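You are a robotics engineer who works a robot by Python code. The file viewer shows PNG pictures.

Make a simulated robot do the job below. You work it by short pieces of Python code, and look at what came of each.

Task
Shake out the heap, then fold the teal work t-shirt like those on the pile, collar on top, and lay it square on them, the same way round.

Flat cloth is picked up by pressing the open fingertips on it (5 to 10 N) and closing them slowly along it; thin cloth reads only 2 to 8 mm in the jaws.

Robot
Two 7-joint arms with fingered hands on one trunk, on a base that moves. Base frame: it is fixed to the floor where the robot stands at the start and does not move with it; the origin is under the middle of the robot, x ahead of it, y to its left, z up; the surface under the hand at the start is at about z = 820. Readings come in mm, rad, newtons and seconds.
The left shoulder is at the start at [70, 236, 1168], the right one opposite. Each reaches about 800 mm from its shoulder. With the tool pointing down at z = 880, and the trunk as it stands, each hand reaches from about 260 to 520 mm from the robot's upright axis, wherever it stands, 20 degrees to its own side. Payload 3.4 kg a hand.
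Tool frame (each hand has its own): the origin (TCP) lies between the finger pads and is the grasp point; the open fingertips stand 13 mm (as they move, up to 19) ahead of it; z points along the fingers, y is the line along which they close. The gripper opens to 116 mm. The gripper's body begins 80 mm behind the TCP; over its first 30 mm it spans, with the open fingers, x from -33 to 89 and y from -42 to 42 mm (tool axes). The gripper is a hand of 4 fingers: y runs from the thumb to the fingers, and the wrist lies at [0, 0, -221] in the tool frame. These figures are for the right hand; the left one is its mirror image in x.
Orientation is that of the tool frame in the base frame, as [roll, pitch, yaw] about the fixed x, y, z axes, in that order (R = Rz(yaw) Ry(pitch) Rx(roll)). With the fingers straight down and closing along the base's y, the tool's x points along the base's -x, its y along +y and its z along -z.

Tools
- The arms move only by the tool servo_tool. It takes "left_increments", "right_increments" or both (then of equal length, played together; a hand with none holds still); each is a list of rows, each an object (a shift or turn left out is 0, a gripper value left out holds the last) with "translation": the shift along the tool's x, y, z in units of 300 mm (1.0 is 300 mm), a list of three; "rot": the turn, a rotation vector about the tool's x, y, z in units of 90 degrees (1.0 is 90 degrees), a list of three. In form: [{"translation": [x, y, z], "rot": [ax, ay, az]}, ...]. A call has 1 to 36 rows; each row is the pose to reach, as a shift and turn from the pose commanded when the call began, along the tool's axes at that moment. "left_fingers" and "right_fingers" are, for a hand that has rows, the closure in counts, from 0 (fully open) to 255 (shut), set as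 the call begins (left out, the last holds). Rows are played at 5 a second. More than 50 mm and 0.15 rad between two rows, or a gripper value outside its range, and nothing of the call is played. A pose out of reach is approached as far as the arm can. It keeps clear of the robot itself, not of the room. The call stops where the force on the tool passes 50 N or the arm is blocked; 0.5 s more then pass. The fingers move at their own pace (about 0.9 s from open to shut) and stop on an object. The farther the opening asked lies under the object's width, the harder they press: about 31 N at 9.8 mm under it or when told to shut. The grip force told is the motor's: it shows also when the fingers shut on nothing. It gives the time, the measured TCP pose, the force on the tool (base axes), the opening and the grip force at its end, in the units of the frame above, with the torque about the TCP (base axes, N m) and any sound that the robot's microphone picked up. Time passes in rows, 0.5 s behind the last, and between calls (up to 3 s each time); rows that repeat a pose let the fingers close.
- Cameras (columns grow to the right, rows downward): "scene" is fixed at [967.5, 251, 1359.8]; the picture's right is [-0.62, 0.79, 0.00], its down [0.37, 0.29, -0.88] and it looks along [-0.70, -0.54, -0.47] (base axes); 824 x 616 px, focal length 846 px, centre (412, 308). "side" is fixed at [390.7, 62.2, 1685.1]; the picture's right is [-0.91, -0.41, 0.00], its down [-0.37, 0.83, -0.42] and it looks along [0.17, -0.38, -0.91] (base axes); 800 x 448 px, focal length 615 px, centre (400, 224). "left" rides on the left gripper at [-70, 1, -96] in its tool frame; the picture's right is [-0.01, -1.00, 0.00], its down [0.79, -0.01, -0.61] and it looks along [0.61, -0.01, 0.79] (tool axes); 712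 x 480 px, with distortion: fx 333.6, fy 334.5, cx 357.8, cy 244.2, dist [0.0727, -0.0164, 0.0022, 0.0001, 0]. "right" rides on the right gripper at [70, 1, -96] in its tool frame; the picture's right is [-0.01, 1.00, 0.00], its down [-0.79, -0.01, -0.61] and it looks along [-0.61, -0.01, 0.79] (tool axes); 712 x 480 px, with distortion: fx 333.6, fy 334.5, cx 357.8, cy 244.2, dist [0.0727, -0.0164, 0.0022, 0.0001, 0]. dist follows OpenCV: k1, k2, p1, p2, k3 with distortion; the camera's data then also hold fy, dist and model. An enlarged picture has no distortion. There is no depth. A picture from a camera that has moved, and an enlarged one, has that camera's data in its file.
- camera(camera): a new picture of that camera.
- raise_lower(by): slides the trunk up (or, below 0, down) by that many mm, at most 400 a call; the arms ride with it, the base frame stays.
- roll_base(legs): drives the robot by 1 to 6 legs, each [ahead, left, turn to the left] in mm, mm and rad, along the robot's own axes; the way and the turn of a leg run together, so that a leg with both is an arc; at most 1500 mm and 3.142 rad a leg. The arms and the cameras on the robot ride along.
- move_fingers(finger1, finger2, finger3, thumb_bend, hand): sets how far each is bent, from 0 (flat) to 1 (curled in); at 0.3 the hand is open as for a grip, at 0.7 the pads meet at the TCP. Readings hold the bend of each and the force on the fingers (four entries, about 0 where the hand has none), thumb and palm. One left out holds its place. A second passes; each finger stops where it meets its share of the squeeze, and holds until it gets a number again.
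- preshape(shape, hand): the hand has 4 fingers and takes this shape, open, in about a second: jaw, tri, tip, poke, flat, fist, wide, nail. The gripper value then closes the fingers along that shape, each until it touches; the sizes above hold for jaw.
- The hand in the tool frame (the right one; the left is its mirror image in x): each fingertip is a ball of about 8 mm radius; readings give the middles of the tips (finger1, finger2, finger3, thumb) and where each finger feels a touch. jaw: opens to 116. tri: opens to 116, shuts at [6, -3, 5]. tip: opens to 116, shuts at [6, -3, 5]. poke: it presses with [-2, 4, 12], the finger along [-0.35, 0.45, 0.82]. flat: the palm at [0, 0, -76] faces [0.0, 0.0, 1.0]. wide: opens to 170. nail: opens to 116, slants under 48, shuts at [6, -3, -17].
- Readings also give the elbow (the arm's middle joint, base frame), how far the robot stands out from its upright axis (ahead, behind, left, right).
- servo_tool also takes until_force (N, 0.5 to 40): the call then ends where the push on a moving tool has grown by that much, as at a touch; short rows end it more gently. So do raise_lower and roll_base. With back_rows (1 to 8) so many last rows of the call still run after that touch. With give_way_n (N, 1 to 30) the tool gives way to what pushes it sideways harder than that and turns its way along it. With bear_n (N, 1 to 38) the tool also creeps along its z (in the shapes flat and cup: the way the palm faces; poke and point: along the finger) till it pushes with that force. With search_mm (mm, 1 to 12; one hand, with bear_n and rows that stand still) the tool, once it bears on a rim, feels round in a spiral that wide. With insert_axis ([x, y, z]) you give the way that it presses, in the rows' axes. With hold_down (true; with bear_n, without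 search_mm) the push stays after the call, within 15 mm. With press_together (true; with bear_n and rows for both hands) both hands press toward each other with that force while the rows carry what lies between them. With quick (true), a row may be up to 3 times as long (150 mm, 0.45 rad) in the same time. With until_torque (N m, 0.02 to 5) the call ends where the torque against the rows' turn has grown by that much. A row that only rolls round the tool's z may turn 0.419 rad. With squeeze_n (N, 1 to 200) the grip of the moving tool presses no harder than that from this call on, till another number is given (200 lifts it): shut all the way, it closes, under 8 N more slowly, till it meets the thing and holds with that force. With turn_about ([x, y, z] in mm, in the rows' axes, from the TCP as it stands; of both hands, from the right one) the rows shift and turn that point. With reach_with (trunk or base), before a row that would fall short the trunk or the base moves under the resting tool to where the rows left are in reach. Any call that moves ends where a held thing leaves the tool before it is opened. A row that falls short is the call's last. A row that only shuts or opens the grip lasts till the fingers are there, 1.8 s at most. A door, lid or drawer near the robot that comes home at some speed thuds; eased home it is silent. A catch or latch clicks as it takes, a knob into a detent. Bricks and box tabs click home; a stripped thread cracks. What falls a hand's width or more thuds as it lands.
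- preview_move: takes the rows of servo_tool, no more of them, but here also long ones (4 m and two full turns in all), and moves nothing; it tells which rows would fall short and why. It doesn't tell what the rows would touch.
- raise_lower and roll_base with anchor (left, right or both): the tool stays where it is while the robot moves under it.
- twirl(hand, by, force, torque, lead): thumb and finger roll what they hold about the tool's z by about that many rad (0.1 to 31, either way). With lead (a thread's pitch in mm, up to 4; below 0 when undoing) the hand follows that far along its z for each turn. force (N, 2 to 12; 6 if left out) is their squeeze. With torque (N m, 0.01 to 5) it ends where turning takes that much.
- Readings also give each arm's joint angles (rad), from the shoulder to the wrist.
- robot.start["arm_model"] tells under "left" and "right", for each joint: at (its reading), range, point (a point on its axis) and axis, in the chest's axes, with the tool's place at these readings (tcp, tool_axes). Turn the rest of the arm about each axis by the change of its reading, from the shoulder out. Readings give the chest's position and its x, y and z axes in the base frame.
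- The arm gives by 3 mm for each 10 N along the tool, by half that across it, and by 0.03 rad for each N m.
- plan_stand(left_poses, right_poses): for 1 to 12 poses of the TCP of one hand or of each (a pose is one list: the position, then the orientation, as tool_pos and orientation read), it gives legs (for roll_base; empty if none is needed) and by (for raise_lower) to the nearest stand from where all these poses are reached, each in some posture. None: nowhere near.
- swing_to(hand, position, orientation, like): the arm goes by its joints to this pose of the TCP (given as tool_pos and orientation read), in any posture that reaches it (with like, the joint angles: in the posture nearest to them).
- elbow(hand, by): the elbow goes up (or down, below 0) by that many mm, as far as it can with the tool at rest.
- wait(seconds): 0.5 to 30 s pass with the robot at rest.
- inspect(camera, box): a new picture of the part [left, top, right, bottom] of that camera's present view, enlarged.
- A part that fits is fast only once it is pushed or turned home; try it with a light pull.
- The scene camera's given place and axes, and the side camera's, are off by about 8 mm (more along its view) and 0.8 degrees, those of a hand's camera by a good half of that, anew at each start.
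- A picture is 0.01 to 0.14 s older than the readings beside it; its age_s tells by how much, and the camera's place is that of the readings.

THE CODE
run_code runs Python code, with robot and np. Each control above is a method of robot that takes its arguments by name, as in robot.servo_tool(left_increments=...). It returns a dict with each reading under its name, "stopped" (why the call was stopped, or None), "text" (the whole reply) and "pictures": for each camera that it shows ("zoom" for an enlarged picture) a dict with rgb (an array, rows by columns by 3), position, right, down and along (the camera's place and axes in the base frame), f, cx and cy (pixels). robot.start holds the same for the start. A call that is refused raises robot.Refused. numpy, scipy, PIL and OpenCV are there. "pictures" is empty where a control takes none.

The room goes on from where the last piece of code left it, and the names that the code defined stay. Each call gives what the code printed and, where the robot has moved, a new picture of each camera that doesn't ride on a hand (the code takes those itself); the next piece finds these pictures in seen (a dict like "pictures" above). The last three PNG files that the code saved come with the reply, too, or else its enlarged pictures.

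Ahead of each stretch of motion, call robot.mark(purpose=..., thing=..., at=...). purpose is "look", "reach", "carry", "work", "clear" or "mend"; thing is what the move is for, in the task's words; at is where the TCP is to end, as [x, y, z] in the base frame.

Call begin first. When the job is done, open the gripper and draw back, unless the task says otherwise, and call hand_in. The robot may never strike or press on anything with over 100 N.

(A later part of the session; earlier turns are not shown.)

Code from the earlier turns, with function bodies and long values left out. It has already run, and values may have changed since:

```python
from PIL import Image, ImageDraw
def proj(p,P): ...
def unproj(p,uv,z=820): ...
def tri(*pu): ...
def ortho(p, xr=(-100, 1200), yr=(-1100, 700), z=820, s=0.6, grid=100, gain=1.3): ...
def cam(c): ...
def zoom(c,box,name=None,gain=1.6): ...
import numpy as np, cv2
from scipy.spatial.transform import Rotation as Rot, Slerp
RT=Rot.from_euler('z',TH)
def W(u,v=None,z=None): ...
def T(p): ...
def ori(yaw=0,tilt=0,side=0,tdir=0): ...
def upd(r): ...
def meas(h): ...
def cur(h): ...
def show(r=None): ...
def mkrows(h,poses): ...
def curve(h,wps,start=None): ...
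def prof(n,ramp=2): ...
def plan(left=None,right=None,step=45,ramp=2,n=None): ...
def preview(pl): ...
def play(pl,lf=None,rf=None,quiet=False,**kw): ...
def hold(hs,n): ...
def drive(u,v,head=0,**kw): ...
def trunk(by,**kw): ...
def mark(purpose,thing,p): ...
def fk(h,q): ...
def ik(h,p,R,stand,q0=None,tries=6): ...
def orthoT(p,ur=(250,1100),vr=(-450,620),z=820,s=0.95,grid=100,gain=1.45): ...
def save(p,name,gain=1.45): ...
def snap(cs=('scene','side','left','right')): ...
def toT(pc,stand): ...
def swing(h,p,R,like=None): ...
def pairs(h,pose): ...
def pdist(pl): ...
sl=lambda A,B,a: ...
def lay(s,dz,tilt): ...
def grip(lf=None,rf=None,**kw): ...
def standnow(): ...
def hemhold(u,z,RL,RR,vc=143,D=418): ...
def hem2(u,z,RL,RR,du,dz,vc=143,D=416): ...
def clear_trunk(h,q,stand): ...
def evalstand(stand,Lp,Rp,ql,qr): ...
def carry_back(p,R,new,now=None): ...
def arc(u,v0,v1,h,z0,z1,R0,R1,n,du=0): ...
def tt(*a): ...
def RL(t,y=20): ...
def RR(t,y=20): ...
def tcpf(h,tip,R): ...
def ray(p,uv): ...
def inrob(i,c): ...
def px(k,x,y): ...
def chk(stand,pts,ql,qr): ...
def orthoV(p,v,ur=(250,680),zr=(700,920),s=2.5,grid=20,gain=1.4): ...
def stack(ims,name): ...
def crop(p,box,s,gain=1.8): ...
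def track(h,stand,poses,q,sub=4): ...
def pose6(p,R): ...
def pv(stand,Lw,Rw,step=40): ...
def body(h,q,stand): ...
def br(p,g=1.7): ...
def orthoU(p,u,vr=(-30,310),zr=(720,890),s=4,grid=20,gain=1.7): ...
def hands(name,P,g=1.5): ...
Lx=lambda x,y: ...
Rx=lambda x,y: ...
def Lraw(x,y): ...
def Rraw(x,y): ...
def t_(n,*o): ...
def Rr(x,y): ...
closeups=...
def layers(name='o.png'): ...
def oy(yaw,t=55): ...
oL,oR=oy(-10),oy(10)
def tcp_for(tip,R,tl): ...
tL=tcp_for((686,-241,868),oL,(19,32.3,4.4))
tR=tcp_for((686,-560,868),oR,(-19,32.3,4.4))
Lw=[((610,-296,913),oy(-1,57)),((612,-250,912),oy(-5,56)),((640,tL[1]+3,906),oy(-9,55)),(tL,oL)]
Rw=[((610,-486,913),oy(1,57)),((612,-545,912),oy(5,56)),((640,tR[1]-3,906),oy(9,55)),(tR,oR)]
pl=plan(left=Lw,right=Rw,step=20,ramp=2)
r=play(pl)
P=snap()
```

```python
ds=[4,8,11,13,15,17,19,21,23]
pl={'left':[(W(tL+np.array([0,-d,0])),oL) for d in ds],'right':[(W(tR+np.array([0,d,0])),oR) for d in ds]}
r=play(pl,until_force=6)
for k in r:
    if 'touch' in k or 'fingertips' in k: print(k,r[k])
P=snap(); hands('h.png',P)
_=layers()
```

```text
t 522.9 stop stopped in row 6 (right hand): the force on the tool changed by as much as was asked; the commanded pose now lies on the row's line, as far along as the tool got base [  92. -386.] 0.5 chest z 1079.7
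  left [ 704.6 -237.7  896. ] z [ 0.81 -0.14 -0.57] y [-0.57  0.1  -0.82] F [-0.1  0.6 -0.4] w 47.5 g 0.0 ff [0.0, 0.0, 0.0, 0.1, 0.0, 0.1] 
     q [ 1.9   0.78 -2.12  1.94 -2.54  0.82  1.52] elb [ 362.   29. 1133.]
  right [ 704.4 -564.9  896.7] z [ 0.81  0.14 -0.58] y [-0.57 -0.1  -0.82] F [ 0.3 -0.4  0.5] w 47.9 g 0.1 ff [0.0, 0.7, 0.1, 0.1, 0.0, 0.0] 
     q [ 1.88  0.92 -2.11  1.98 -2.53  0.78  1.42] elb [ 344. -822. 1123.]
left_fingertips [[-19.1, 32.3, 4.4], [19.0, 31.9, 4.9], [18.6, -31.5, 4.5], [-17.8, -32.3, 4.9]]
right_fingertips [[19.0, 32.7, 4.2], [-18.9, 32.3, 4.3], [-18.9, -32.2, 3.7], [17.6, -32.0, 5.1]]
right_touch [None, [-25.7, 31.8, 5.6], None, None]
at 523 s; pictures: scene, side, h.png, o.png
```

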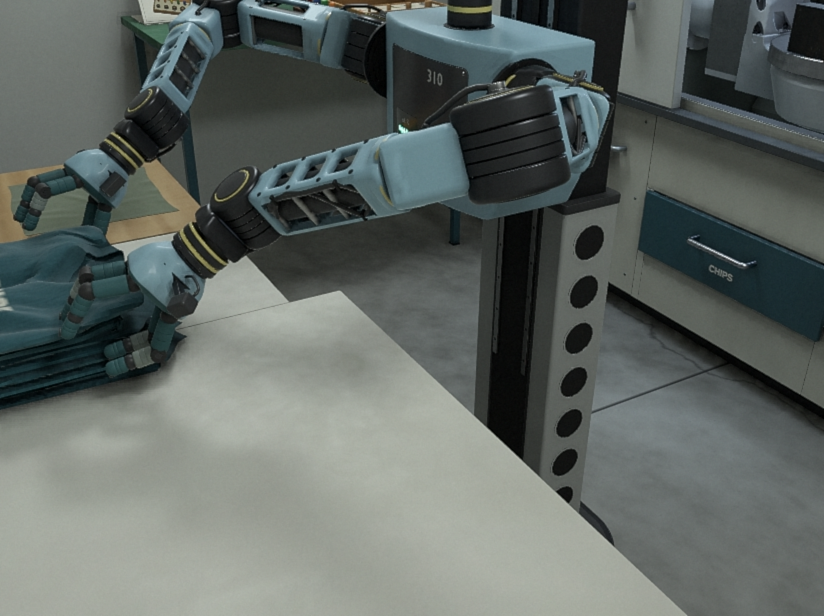

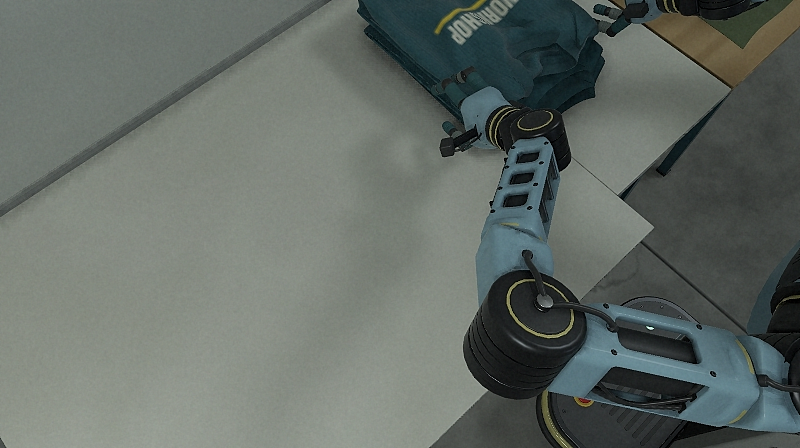

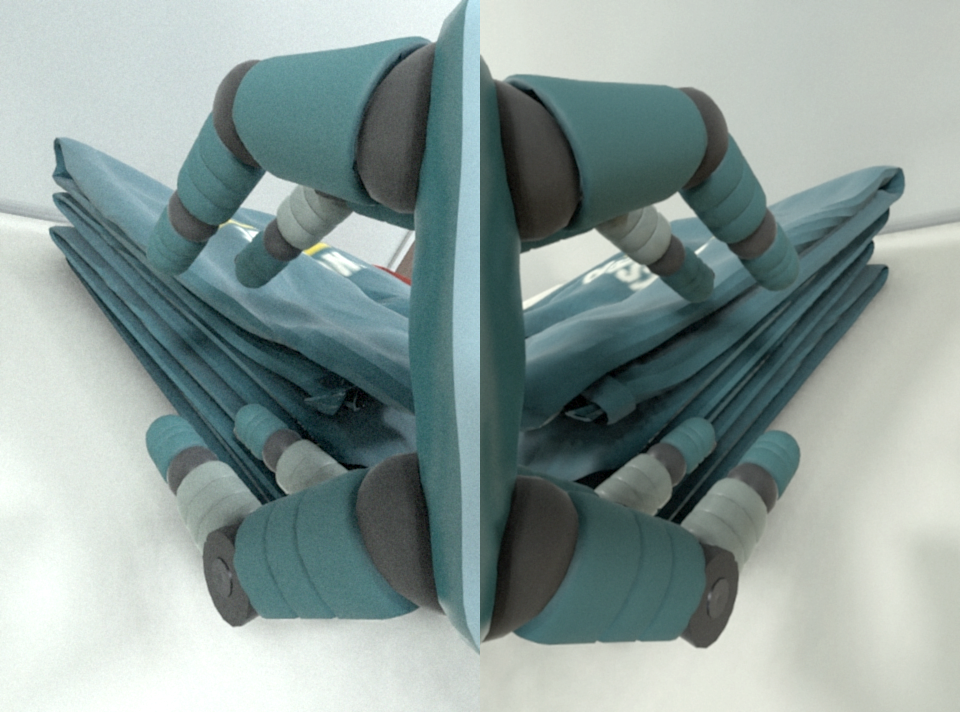

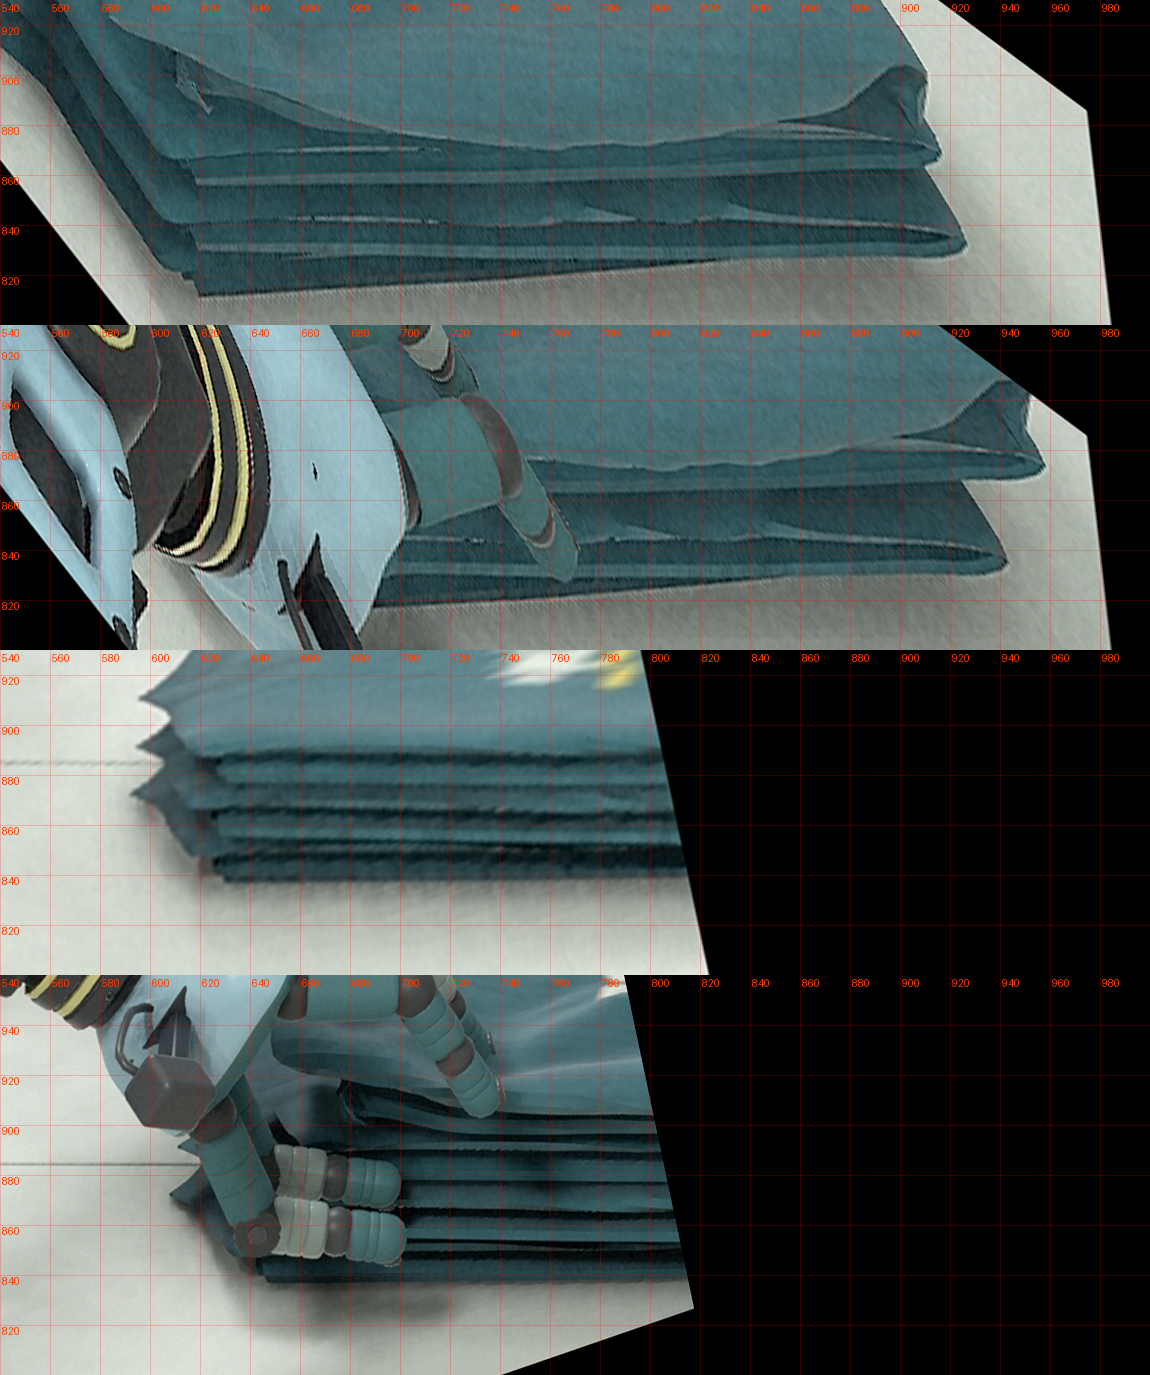

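```python
pL=T(meas('left')[0]); pR=T(meas('right')[0])
ds=[1.2,2.4,3.4,4.4,5.4,6.2,7]
pl={'left':[(W(pL+np.array([0,-d,0])),oL) for d in ds],'right':[(W(pR+np.array([0,d,0])),oR) for d in ds]}
r=play(pl,until_force=9)
for k in r:
    if 'touch' in k or 'fingertips' in k: print(k,r[k])
_=layers()
```

```text
t 524.8 stop None base [  92. -386.] 0.4 chest z 1079.7
  left [ 704.5 -243.5  896.6] z [ 0.81 -0.14 -0.58] y [-0.57  0.1  -0.82] F [0.6 3.  0.1] w 47.7 g 0.0 ff [0.0, 3.1, 0.0, 0.1, 0.0, 0.1] 
     q [ 1.89  0.76 -2.11  1.94 -2.53  0.83  1.53] elb [ 364.   24. 1133.]
  right [ 705.1 -559.8  896.1] z [ 0.81  0.14 -0.57] y [-0.57 -0.1  -0.82] F [ 0.2 -4.1  0.2] w 48.1 g 0.1 ff [0.1, 4.4, 0.0, 0.1, 0.0, 0.1] 
     q [ 1.87  0.91 -2.1   1.97 -2.54  0.79  1.44] elb [ 347. -820. 1122.]
left_fingertips [[-19.1, 32.3, 4.4], [19.0, 31.9, 4.9], [18.6, -31.5, 4.5], [-17.8, -32.3, 4.9]]
left_touch [None, [24.8, 33.2, 6.4], None, None]
right_fingertips [[19.0, 32.7, 4.2], [-18.9, 32.3, 4.3], [-18.9, -32.2, 3.7], [17.6, -32.0, 5.1]]
right_touch [None, [-23.9, 31.6, 6.9], None, None]
at 525 s; pictures: scene, side, o.png
```

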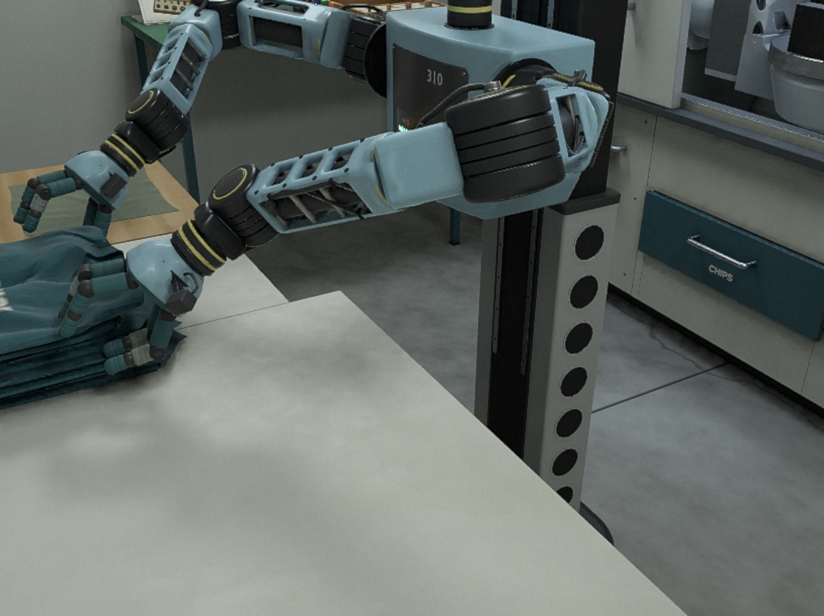

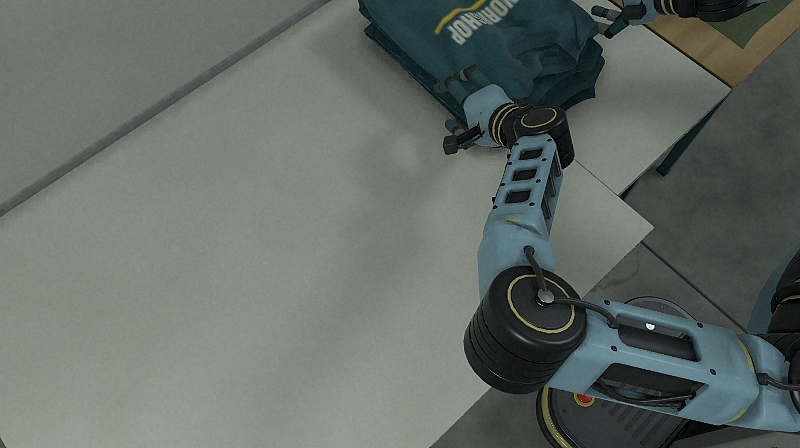

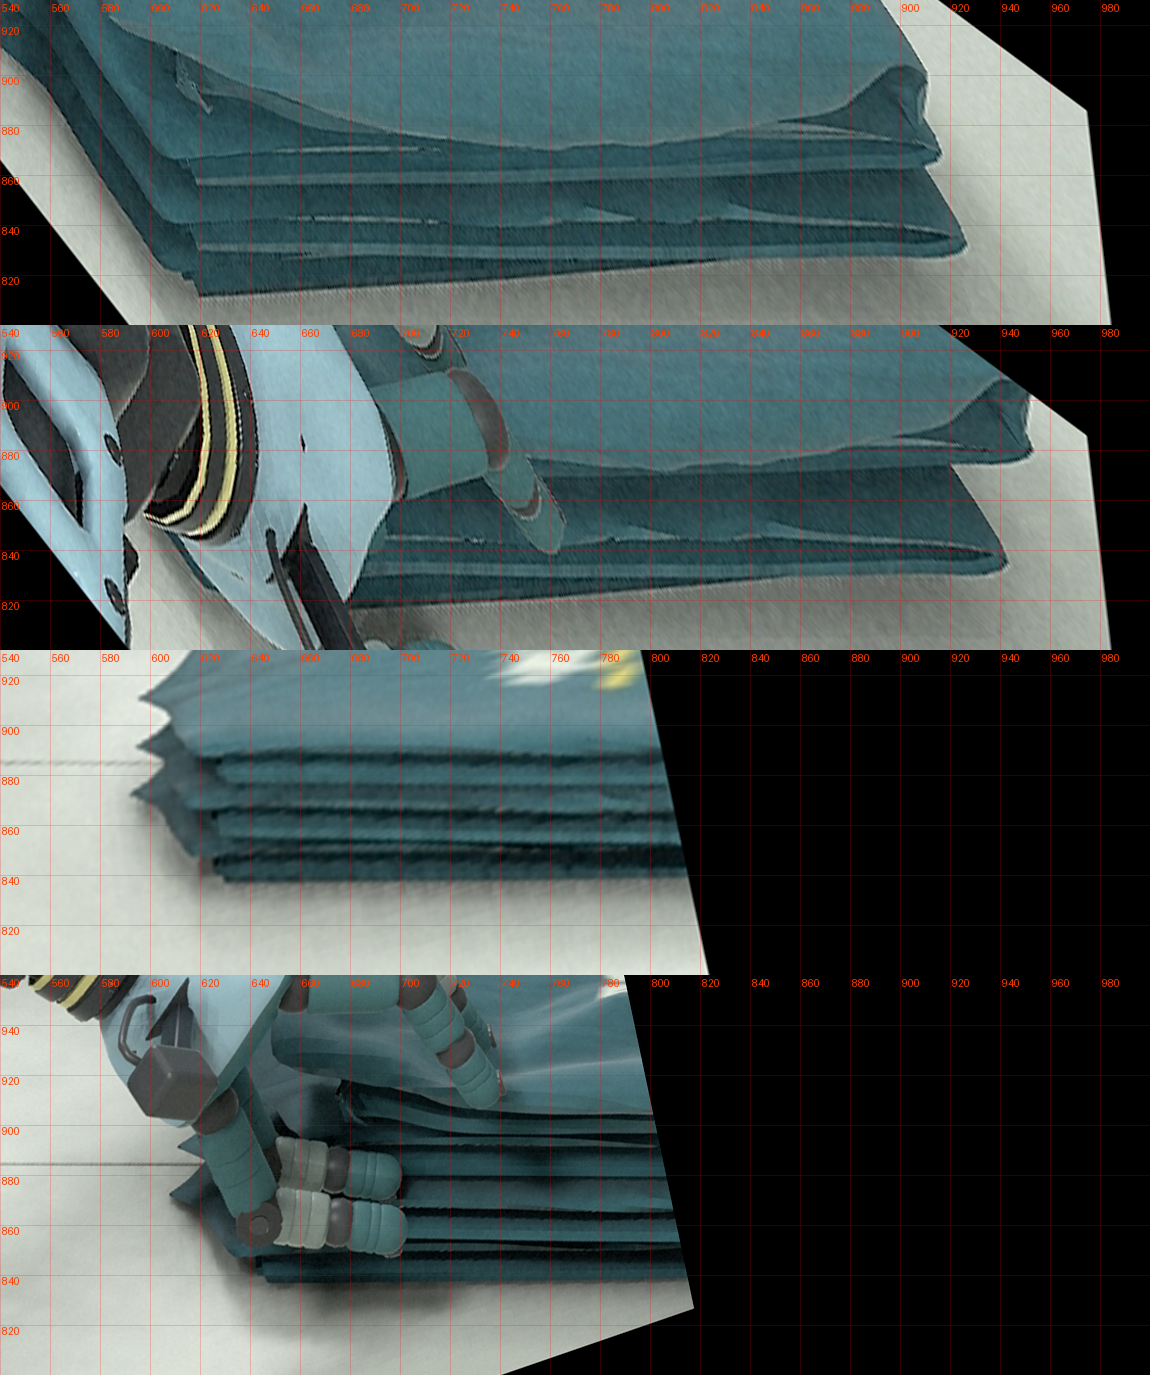

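```python
qL=T(cur('left')[0]); qR=T(cur('right')[0])
seq=[(0,2),(0,3.5),(1.5,4),(4,4),(7,4),(10,4),(13,4),(16,4),(19,4),(22,4),(24,4),(25,4)]
pl={'left':[(W(qL+np.array([-a,-d,0])),oL) for a,d in seq],'right':[(W(qR+np.array([-a,d,0])),oR) for a,d in seq]}
r=play(pl)
for k in r:
    if 'touch' in k or 'fingertips' in k: print(k,r[k])
_=layers()
```

```text
t 527.8 stop None base [  92. -386.] 0.4 chest z 1079.7
  left [ 679.9 -248.3  896.8] z [ 0.81 -0.14 -0.57] y [-0.57  0.1  -0.82] F [1.6 1.  0.6] w 47.7 g 0.0 ff [0.0, 1.3, 0.0, 0.0, 0.0, 0.0] 
     q [ 1.89  0.8  -2.1   2.04 -2.57  0.9   1.56] elb [ 359.   33. 1131.]
  right [ 680.1 -554.2  896.3] z [ 0.81  0.14 -0.57] y [-0.56 -0.1  -0.82] F [ 1.2 -1.2 -1.3] w 47.9 g 0.0 ff [0.0, 1.1, 0.0, 0.1, 0.0, 0.0] 
     q [ 1.86  0.96 -2.08  2.08 -2.59  0.86  1.47] elb [ 338. -828. 1118.]
left_fingertips [[-19.1, 32.3, 4.4], [18.5, 32.2, 4.2], [18.6, -31.5, 4.5], [-17.8, -32.3, 4.9]]
left_touch [None, [25.7, 33.2, 6.0], None, None]
right_fingertips [[19.0, 32.7, 4.2], [-18.9, 31.8, 3.7], [-18.9, -32.2, 3.7], [17.6, -32.0, 5.1]]
right_touch [None, [-25.8, 32.0, 5.8], None, None]
at 528 s; pictures: scene, side, o.png
```

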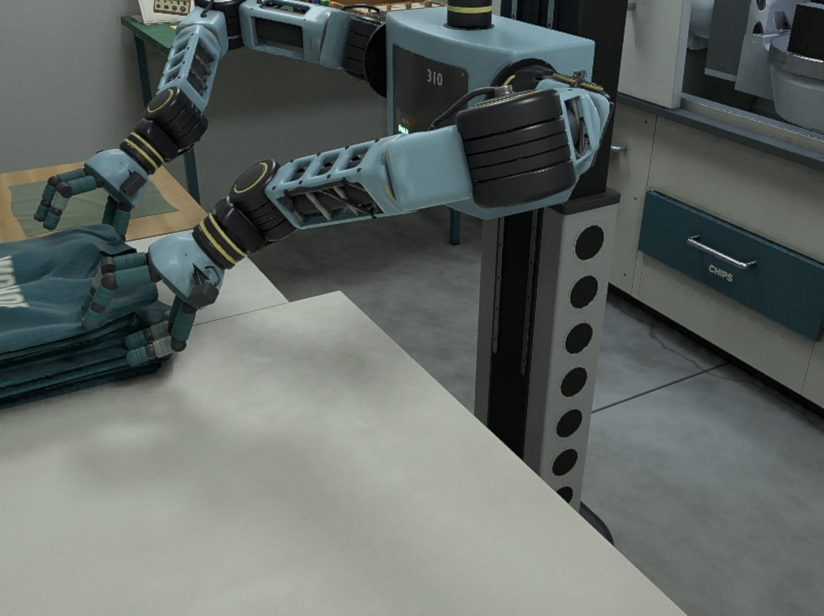

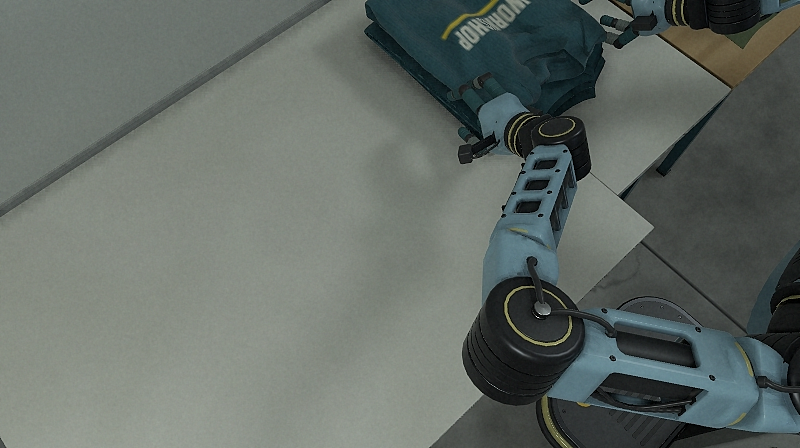

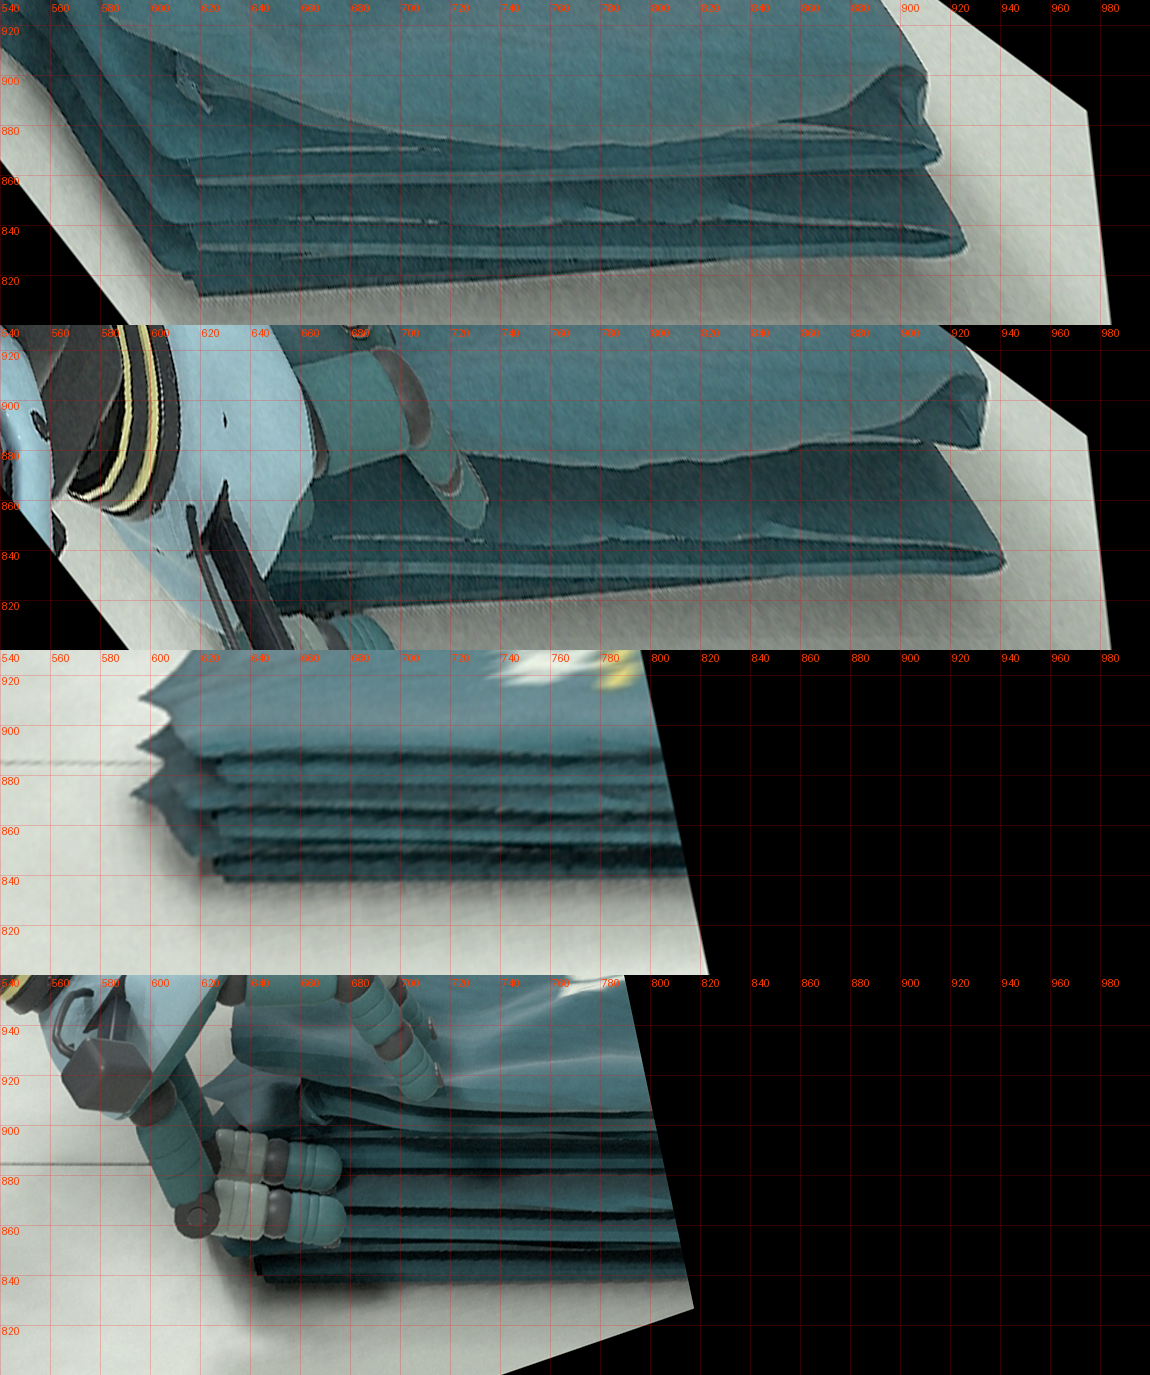

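```python
P=snap(); hands('h.png',P)
a=robot.inspect(camera='left',box=[180,20,600,400])['pictures']['zoom']
b=robot.inspect(camera='right',box=[140,20,560,400])['pictures']['zoom']
A=br(a,1.9).rotate(90,expand=True); B=br(b,1.7).rotate(-90,expand=True)
M=Image.new('RGB',(960,712));M.paste(A,(0,0));M.paste(B,(480,0));M.save('hz.png')
z=robot.inspect(camera='side',box=[350,0,650,168])['pictures']['zoom']
z2=robot.inspect(camera='scene',box=[0,200,260,400])['pictures']['zoom']
stack([br(z,2.0),br(z2,2.0)],'z.png')
```

```text
at 528 s; pictures: h.png, hz.png, z.png
```

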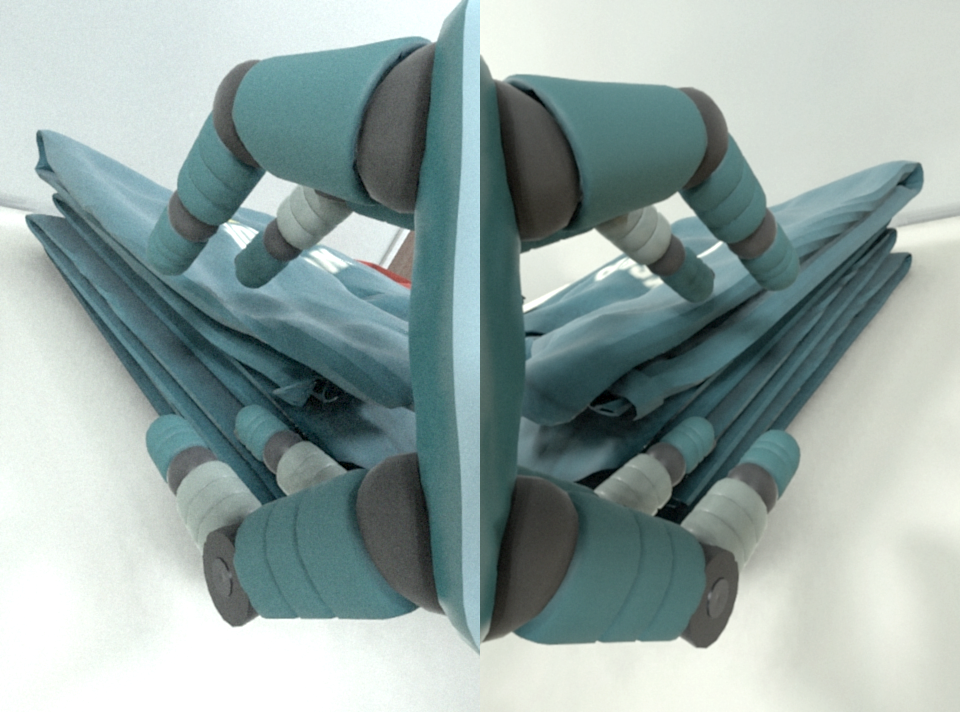

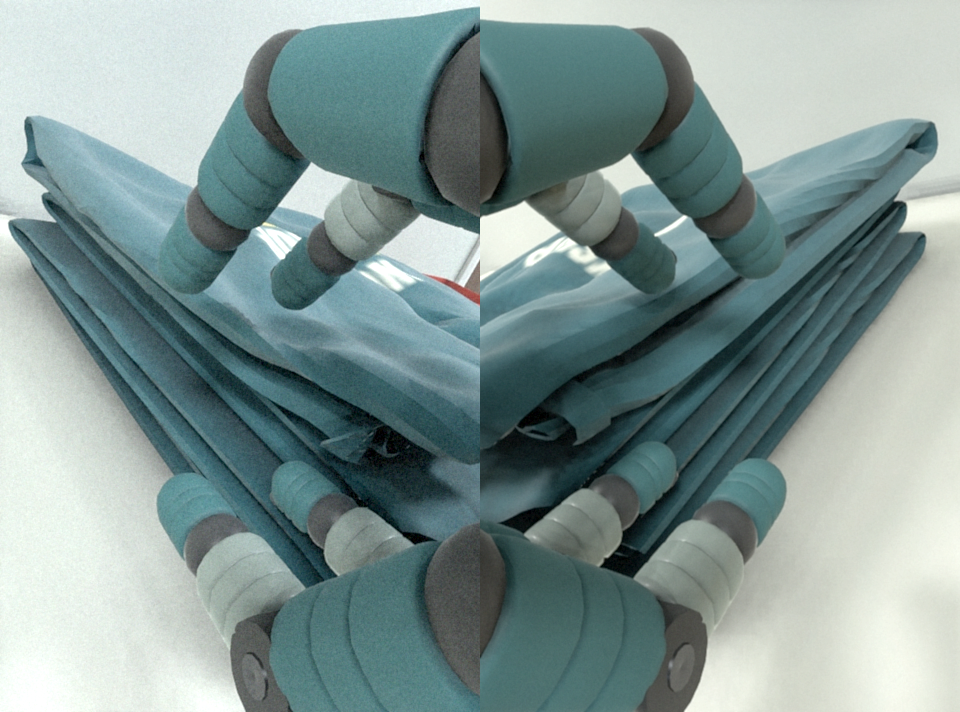

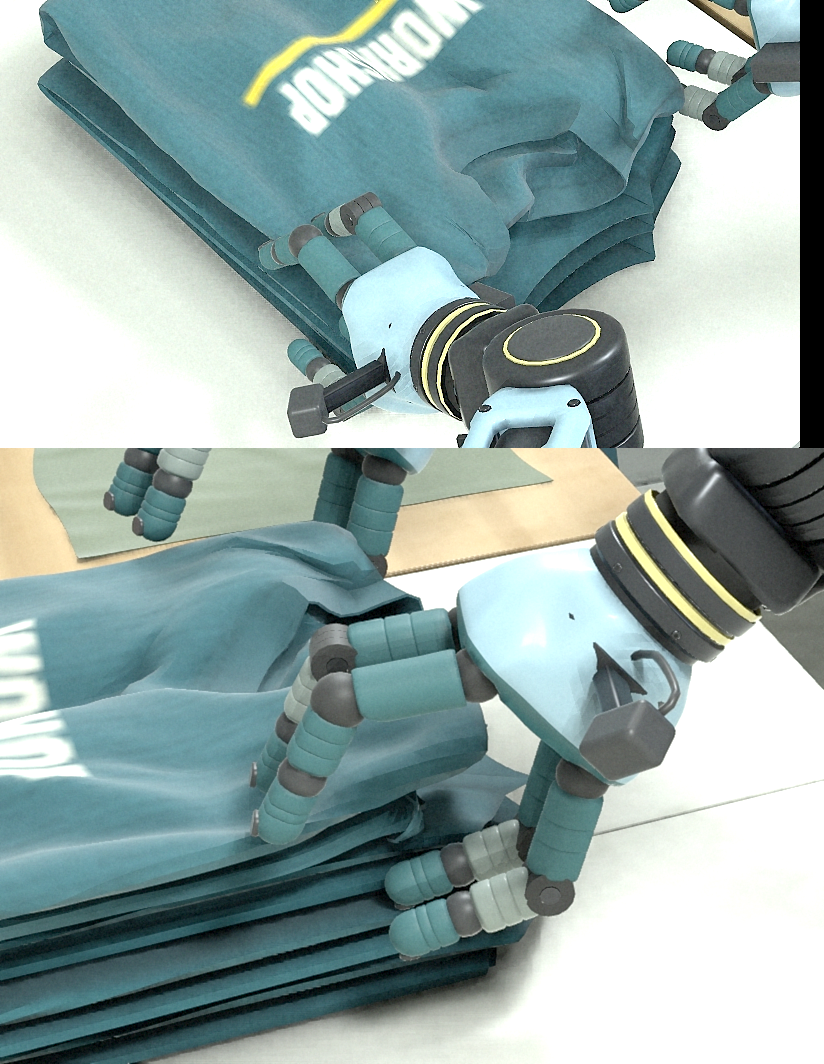

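```python
qL=T(cur('left')[0]); qR=T(cur('right')[0])
seq=[(0,2),(2,3.5),(5,4.3),(8,4.8),(10.5,5)]
pl={'left':[(W(qL+np.array([-a,-d,0])),oL) for a,d in seq],'right':[(W(qR+np.array([-a,d,0])),oR) for a,d in seq]}
r=play(pl)
_=layers()
```

```text
t 529.4 stop None base [  92. -386.] 0.4 chest z 1079.6
  left [ 669.2 -252.6  896.1] z [ 0.81 -0.14 -0.57] y [-0.57  0.1  -0.82] F [2.  2.3 0.4] w 47.9 g 0.0 ff [0.0, 2.4, 0.1, 0.1, 0.1, 0.1] 
     q [ 1.9   0.8  -2.11  2.08 -2.58  0.93  1.59] elb [ 358.   31. 1133.]
  right [ 669.8 -549.5  896.4] z [ 0.81  0.14 -0.57] y [-0.56 -0.1  -0.82] F [ 1.2 -2.3 -1. ] w 47.9 g 0.1 ff [0.0, 2.6, 0.0, 0.1, 0.1, 0.0] 
     q [ 1.86  0.96 -2.08  2.12 -2.6   0.89  1.49] elb [ 337. -829. 1117.]
at 529 s; pictures: scene, side, o.png
```

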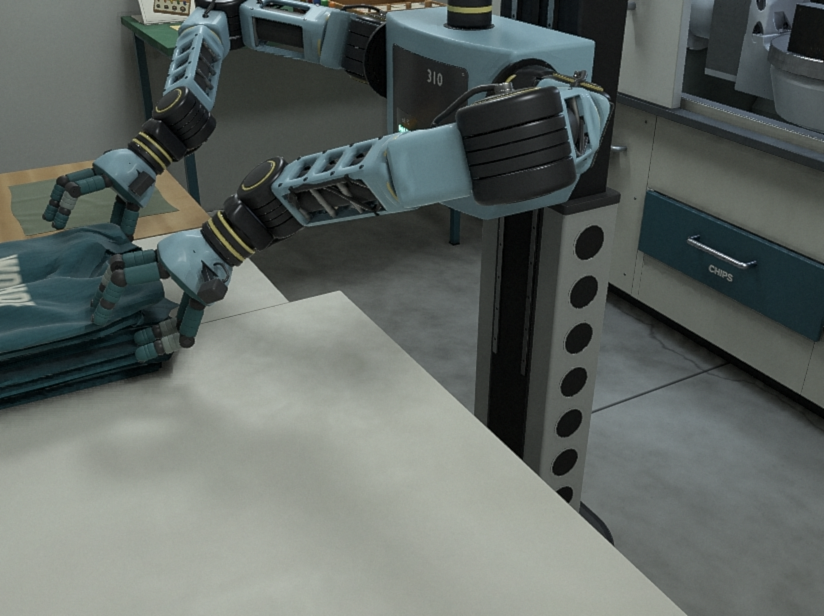

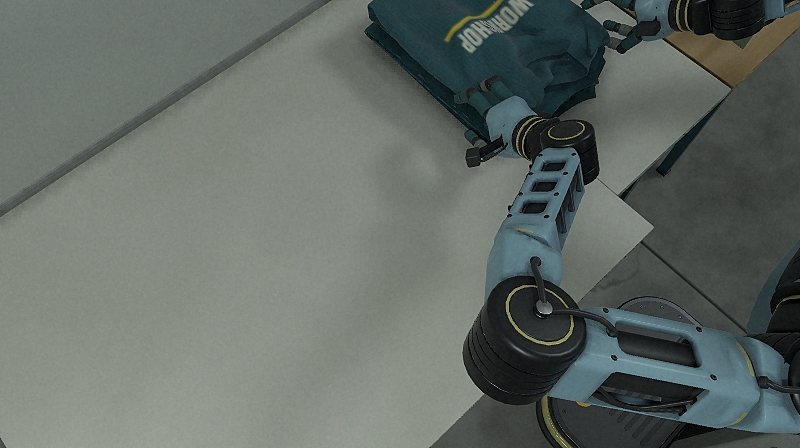

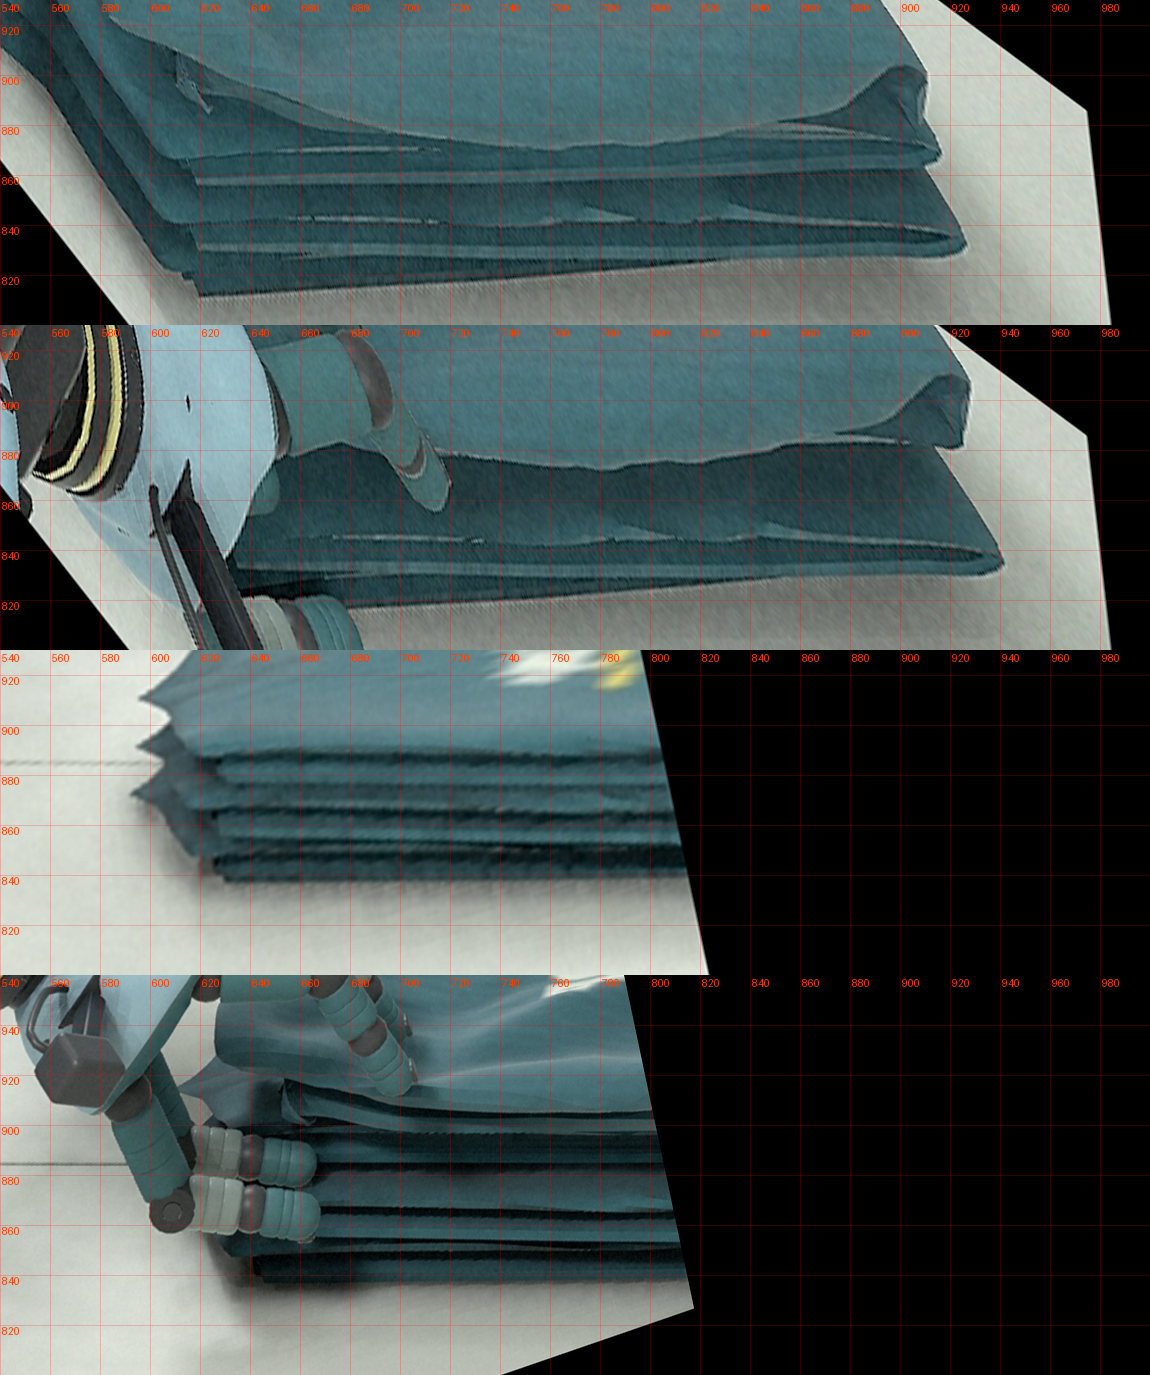

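```python
qL=T(cur('left')[0]); qR=T(cur('right')[0]); print(qL,qR)
mark('clear','pile of folded t-shirts',(595,-400,919))
Lw=[(qL+np.array([0,12,1]),oL),(qL+np.array([-8,24,4]),oL),((630,-232,912),oy(-7,56)),((595,-255,919),oy(-3,57))]
Rw=[(qR+np.array([0,-12,1]),oR),(qR+np.array([-8,-24,4]),oR),((630,-570,912),oy(7,56)),((595,-540,919),oy(3,57))]
pl=plan(left=Lw,right=Rw,step=14,ramp=2)
r=preview(pl); print(len(pl['left']),r['text'][:40])
for h,tl in (('left',(19,32.3,4.4)),('right',(-19,32.3,4.4))):
    print(h,[tuple(T(p+R.apply(tl)).round()) for p,R in pl[h]].__repr__().replace('np.float64',''))
if 'every row' in r['text']:
    r=play(pl)
    za,zb=layers()
    P=snap(); hands('h.png',P)
    orthoT(za,(520,980),(-600,-200),z=892,s=2.2,grid=50,gain=1.9).save('t.png')
```

```text
[ 669.08479765 -253.69215999  896.        ] [ 668.9093192  -548.86975581  896.7       ]
10 rows; every row is in reach
left fingertips at the last pose, as now bent (base frame): [[445.0, -444.0, 890.0], [427.0, -478.0, 890.0], [459.0, -493.0, 943.0], [475.0, -460.0, 943.0]]
right fingertips at the last pose, as now bent (base frame): [[317.0, -742.0, 888.0], [330.0, -707.0, 889.0], [363.0, -719.0, 943.0], [351.0, -754.0, 943.0]]
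10 every row is in reach
left fingertips at
left [((652.0), (-266.0), (867.0)), ((651.0), (-257.0), (868.0)), ((644.0), (-246.0), (871.0)), ((633.0), (-244.0), (876.0)), ((621.0), (-246.0), (880.0)), ((610.0), (-251.0), (884.0)), ((599.0), (-257.0), (886.0)), ((589.0), (-264.0), (888.0)), ((583.0), (-270.0), (889.0)), ((580.0), (-273.0), (890.0))]
right [((652.0), (-537.0), (868.0)), ((651.0), (-546.0), (869.0)), ((643.0), (-557.0), (872.0)), ((631.0), (-558.0), (876.0)), ((619.0), (-555.0), (881.0)), ((608.0), (-550.0), (884.0)), ((597.0), (-542.0), (887.0)), ((588.0), (-533.0), (889.0)), ((583.0), (-526.0), (889.0)), ((580.0), (-522.0), (890.0))]
t 531.9 stop None base [  92. -386.] 0.4 chest z 1081.8
  left [ 594.9 -254.3  919.2] z [ 0.84 -0.05 -0.54] y [-0.54  0.03 -0.84] F [ 0.8 -0.1  0.3] w 47.7 g 0.0 ff [0.0, 0.0, 0.0, 0.1, 0.0, 0.0] 
     q [ 1.92  0.84 -2.06  2.38 -2.63  1.27  1.78] elb [ 350.   40. 1138.]
  right [ 595.4 -540.2  918.7] z [ 0.84  0.05 -0.54] y [-0.54 -0.02 -0.84] F [-0.2  0.8 -0.4] w 47.9 g 0.0 ff [0.1, 0.0, 0.0, 0.1, 0.1, 0.1] 
     q [ 1.9   0.99 -2.06  2.42 -2.67  1.24  1.7 ] elb [ 331. -833. 1124.]
at 532 s; pictures: scene, side, o.png, h.png, t.png
```

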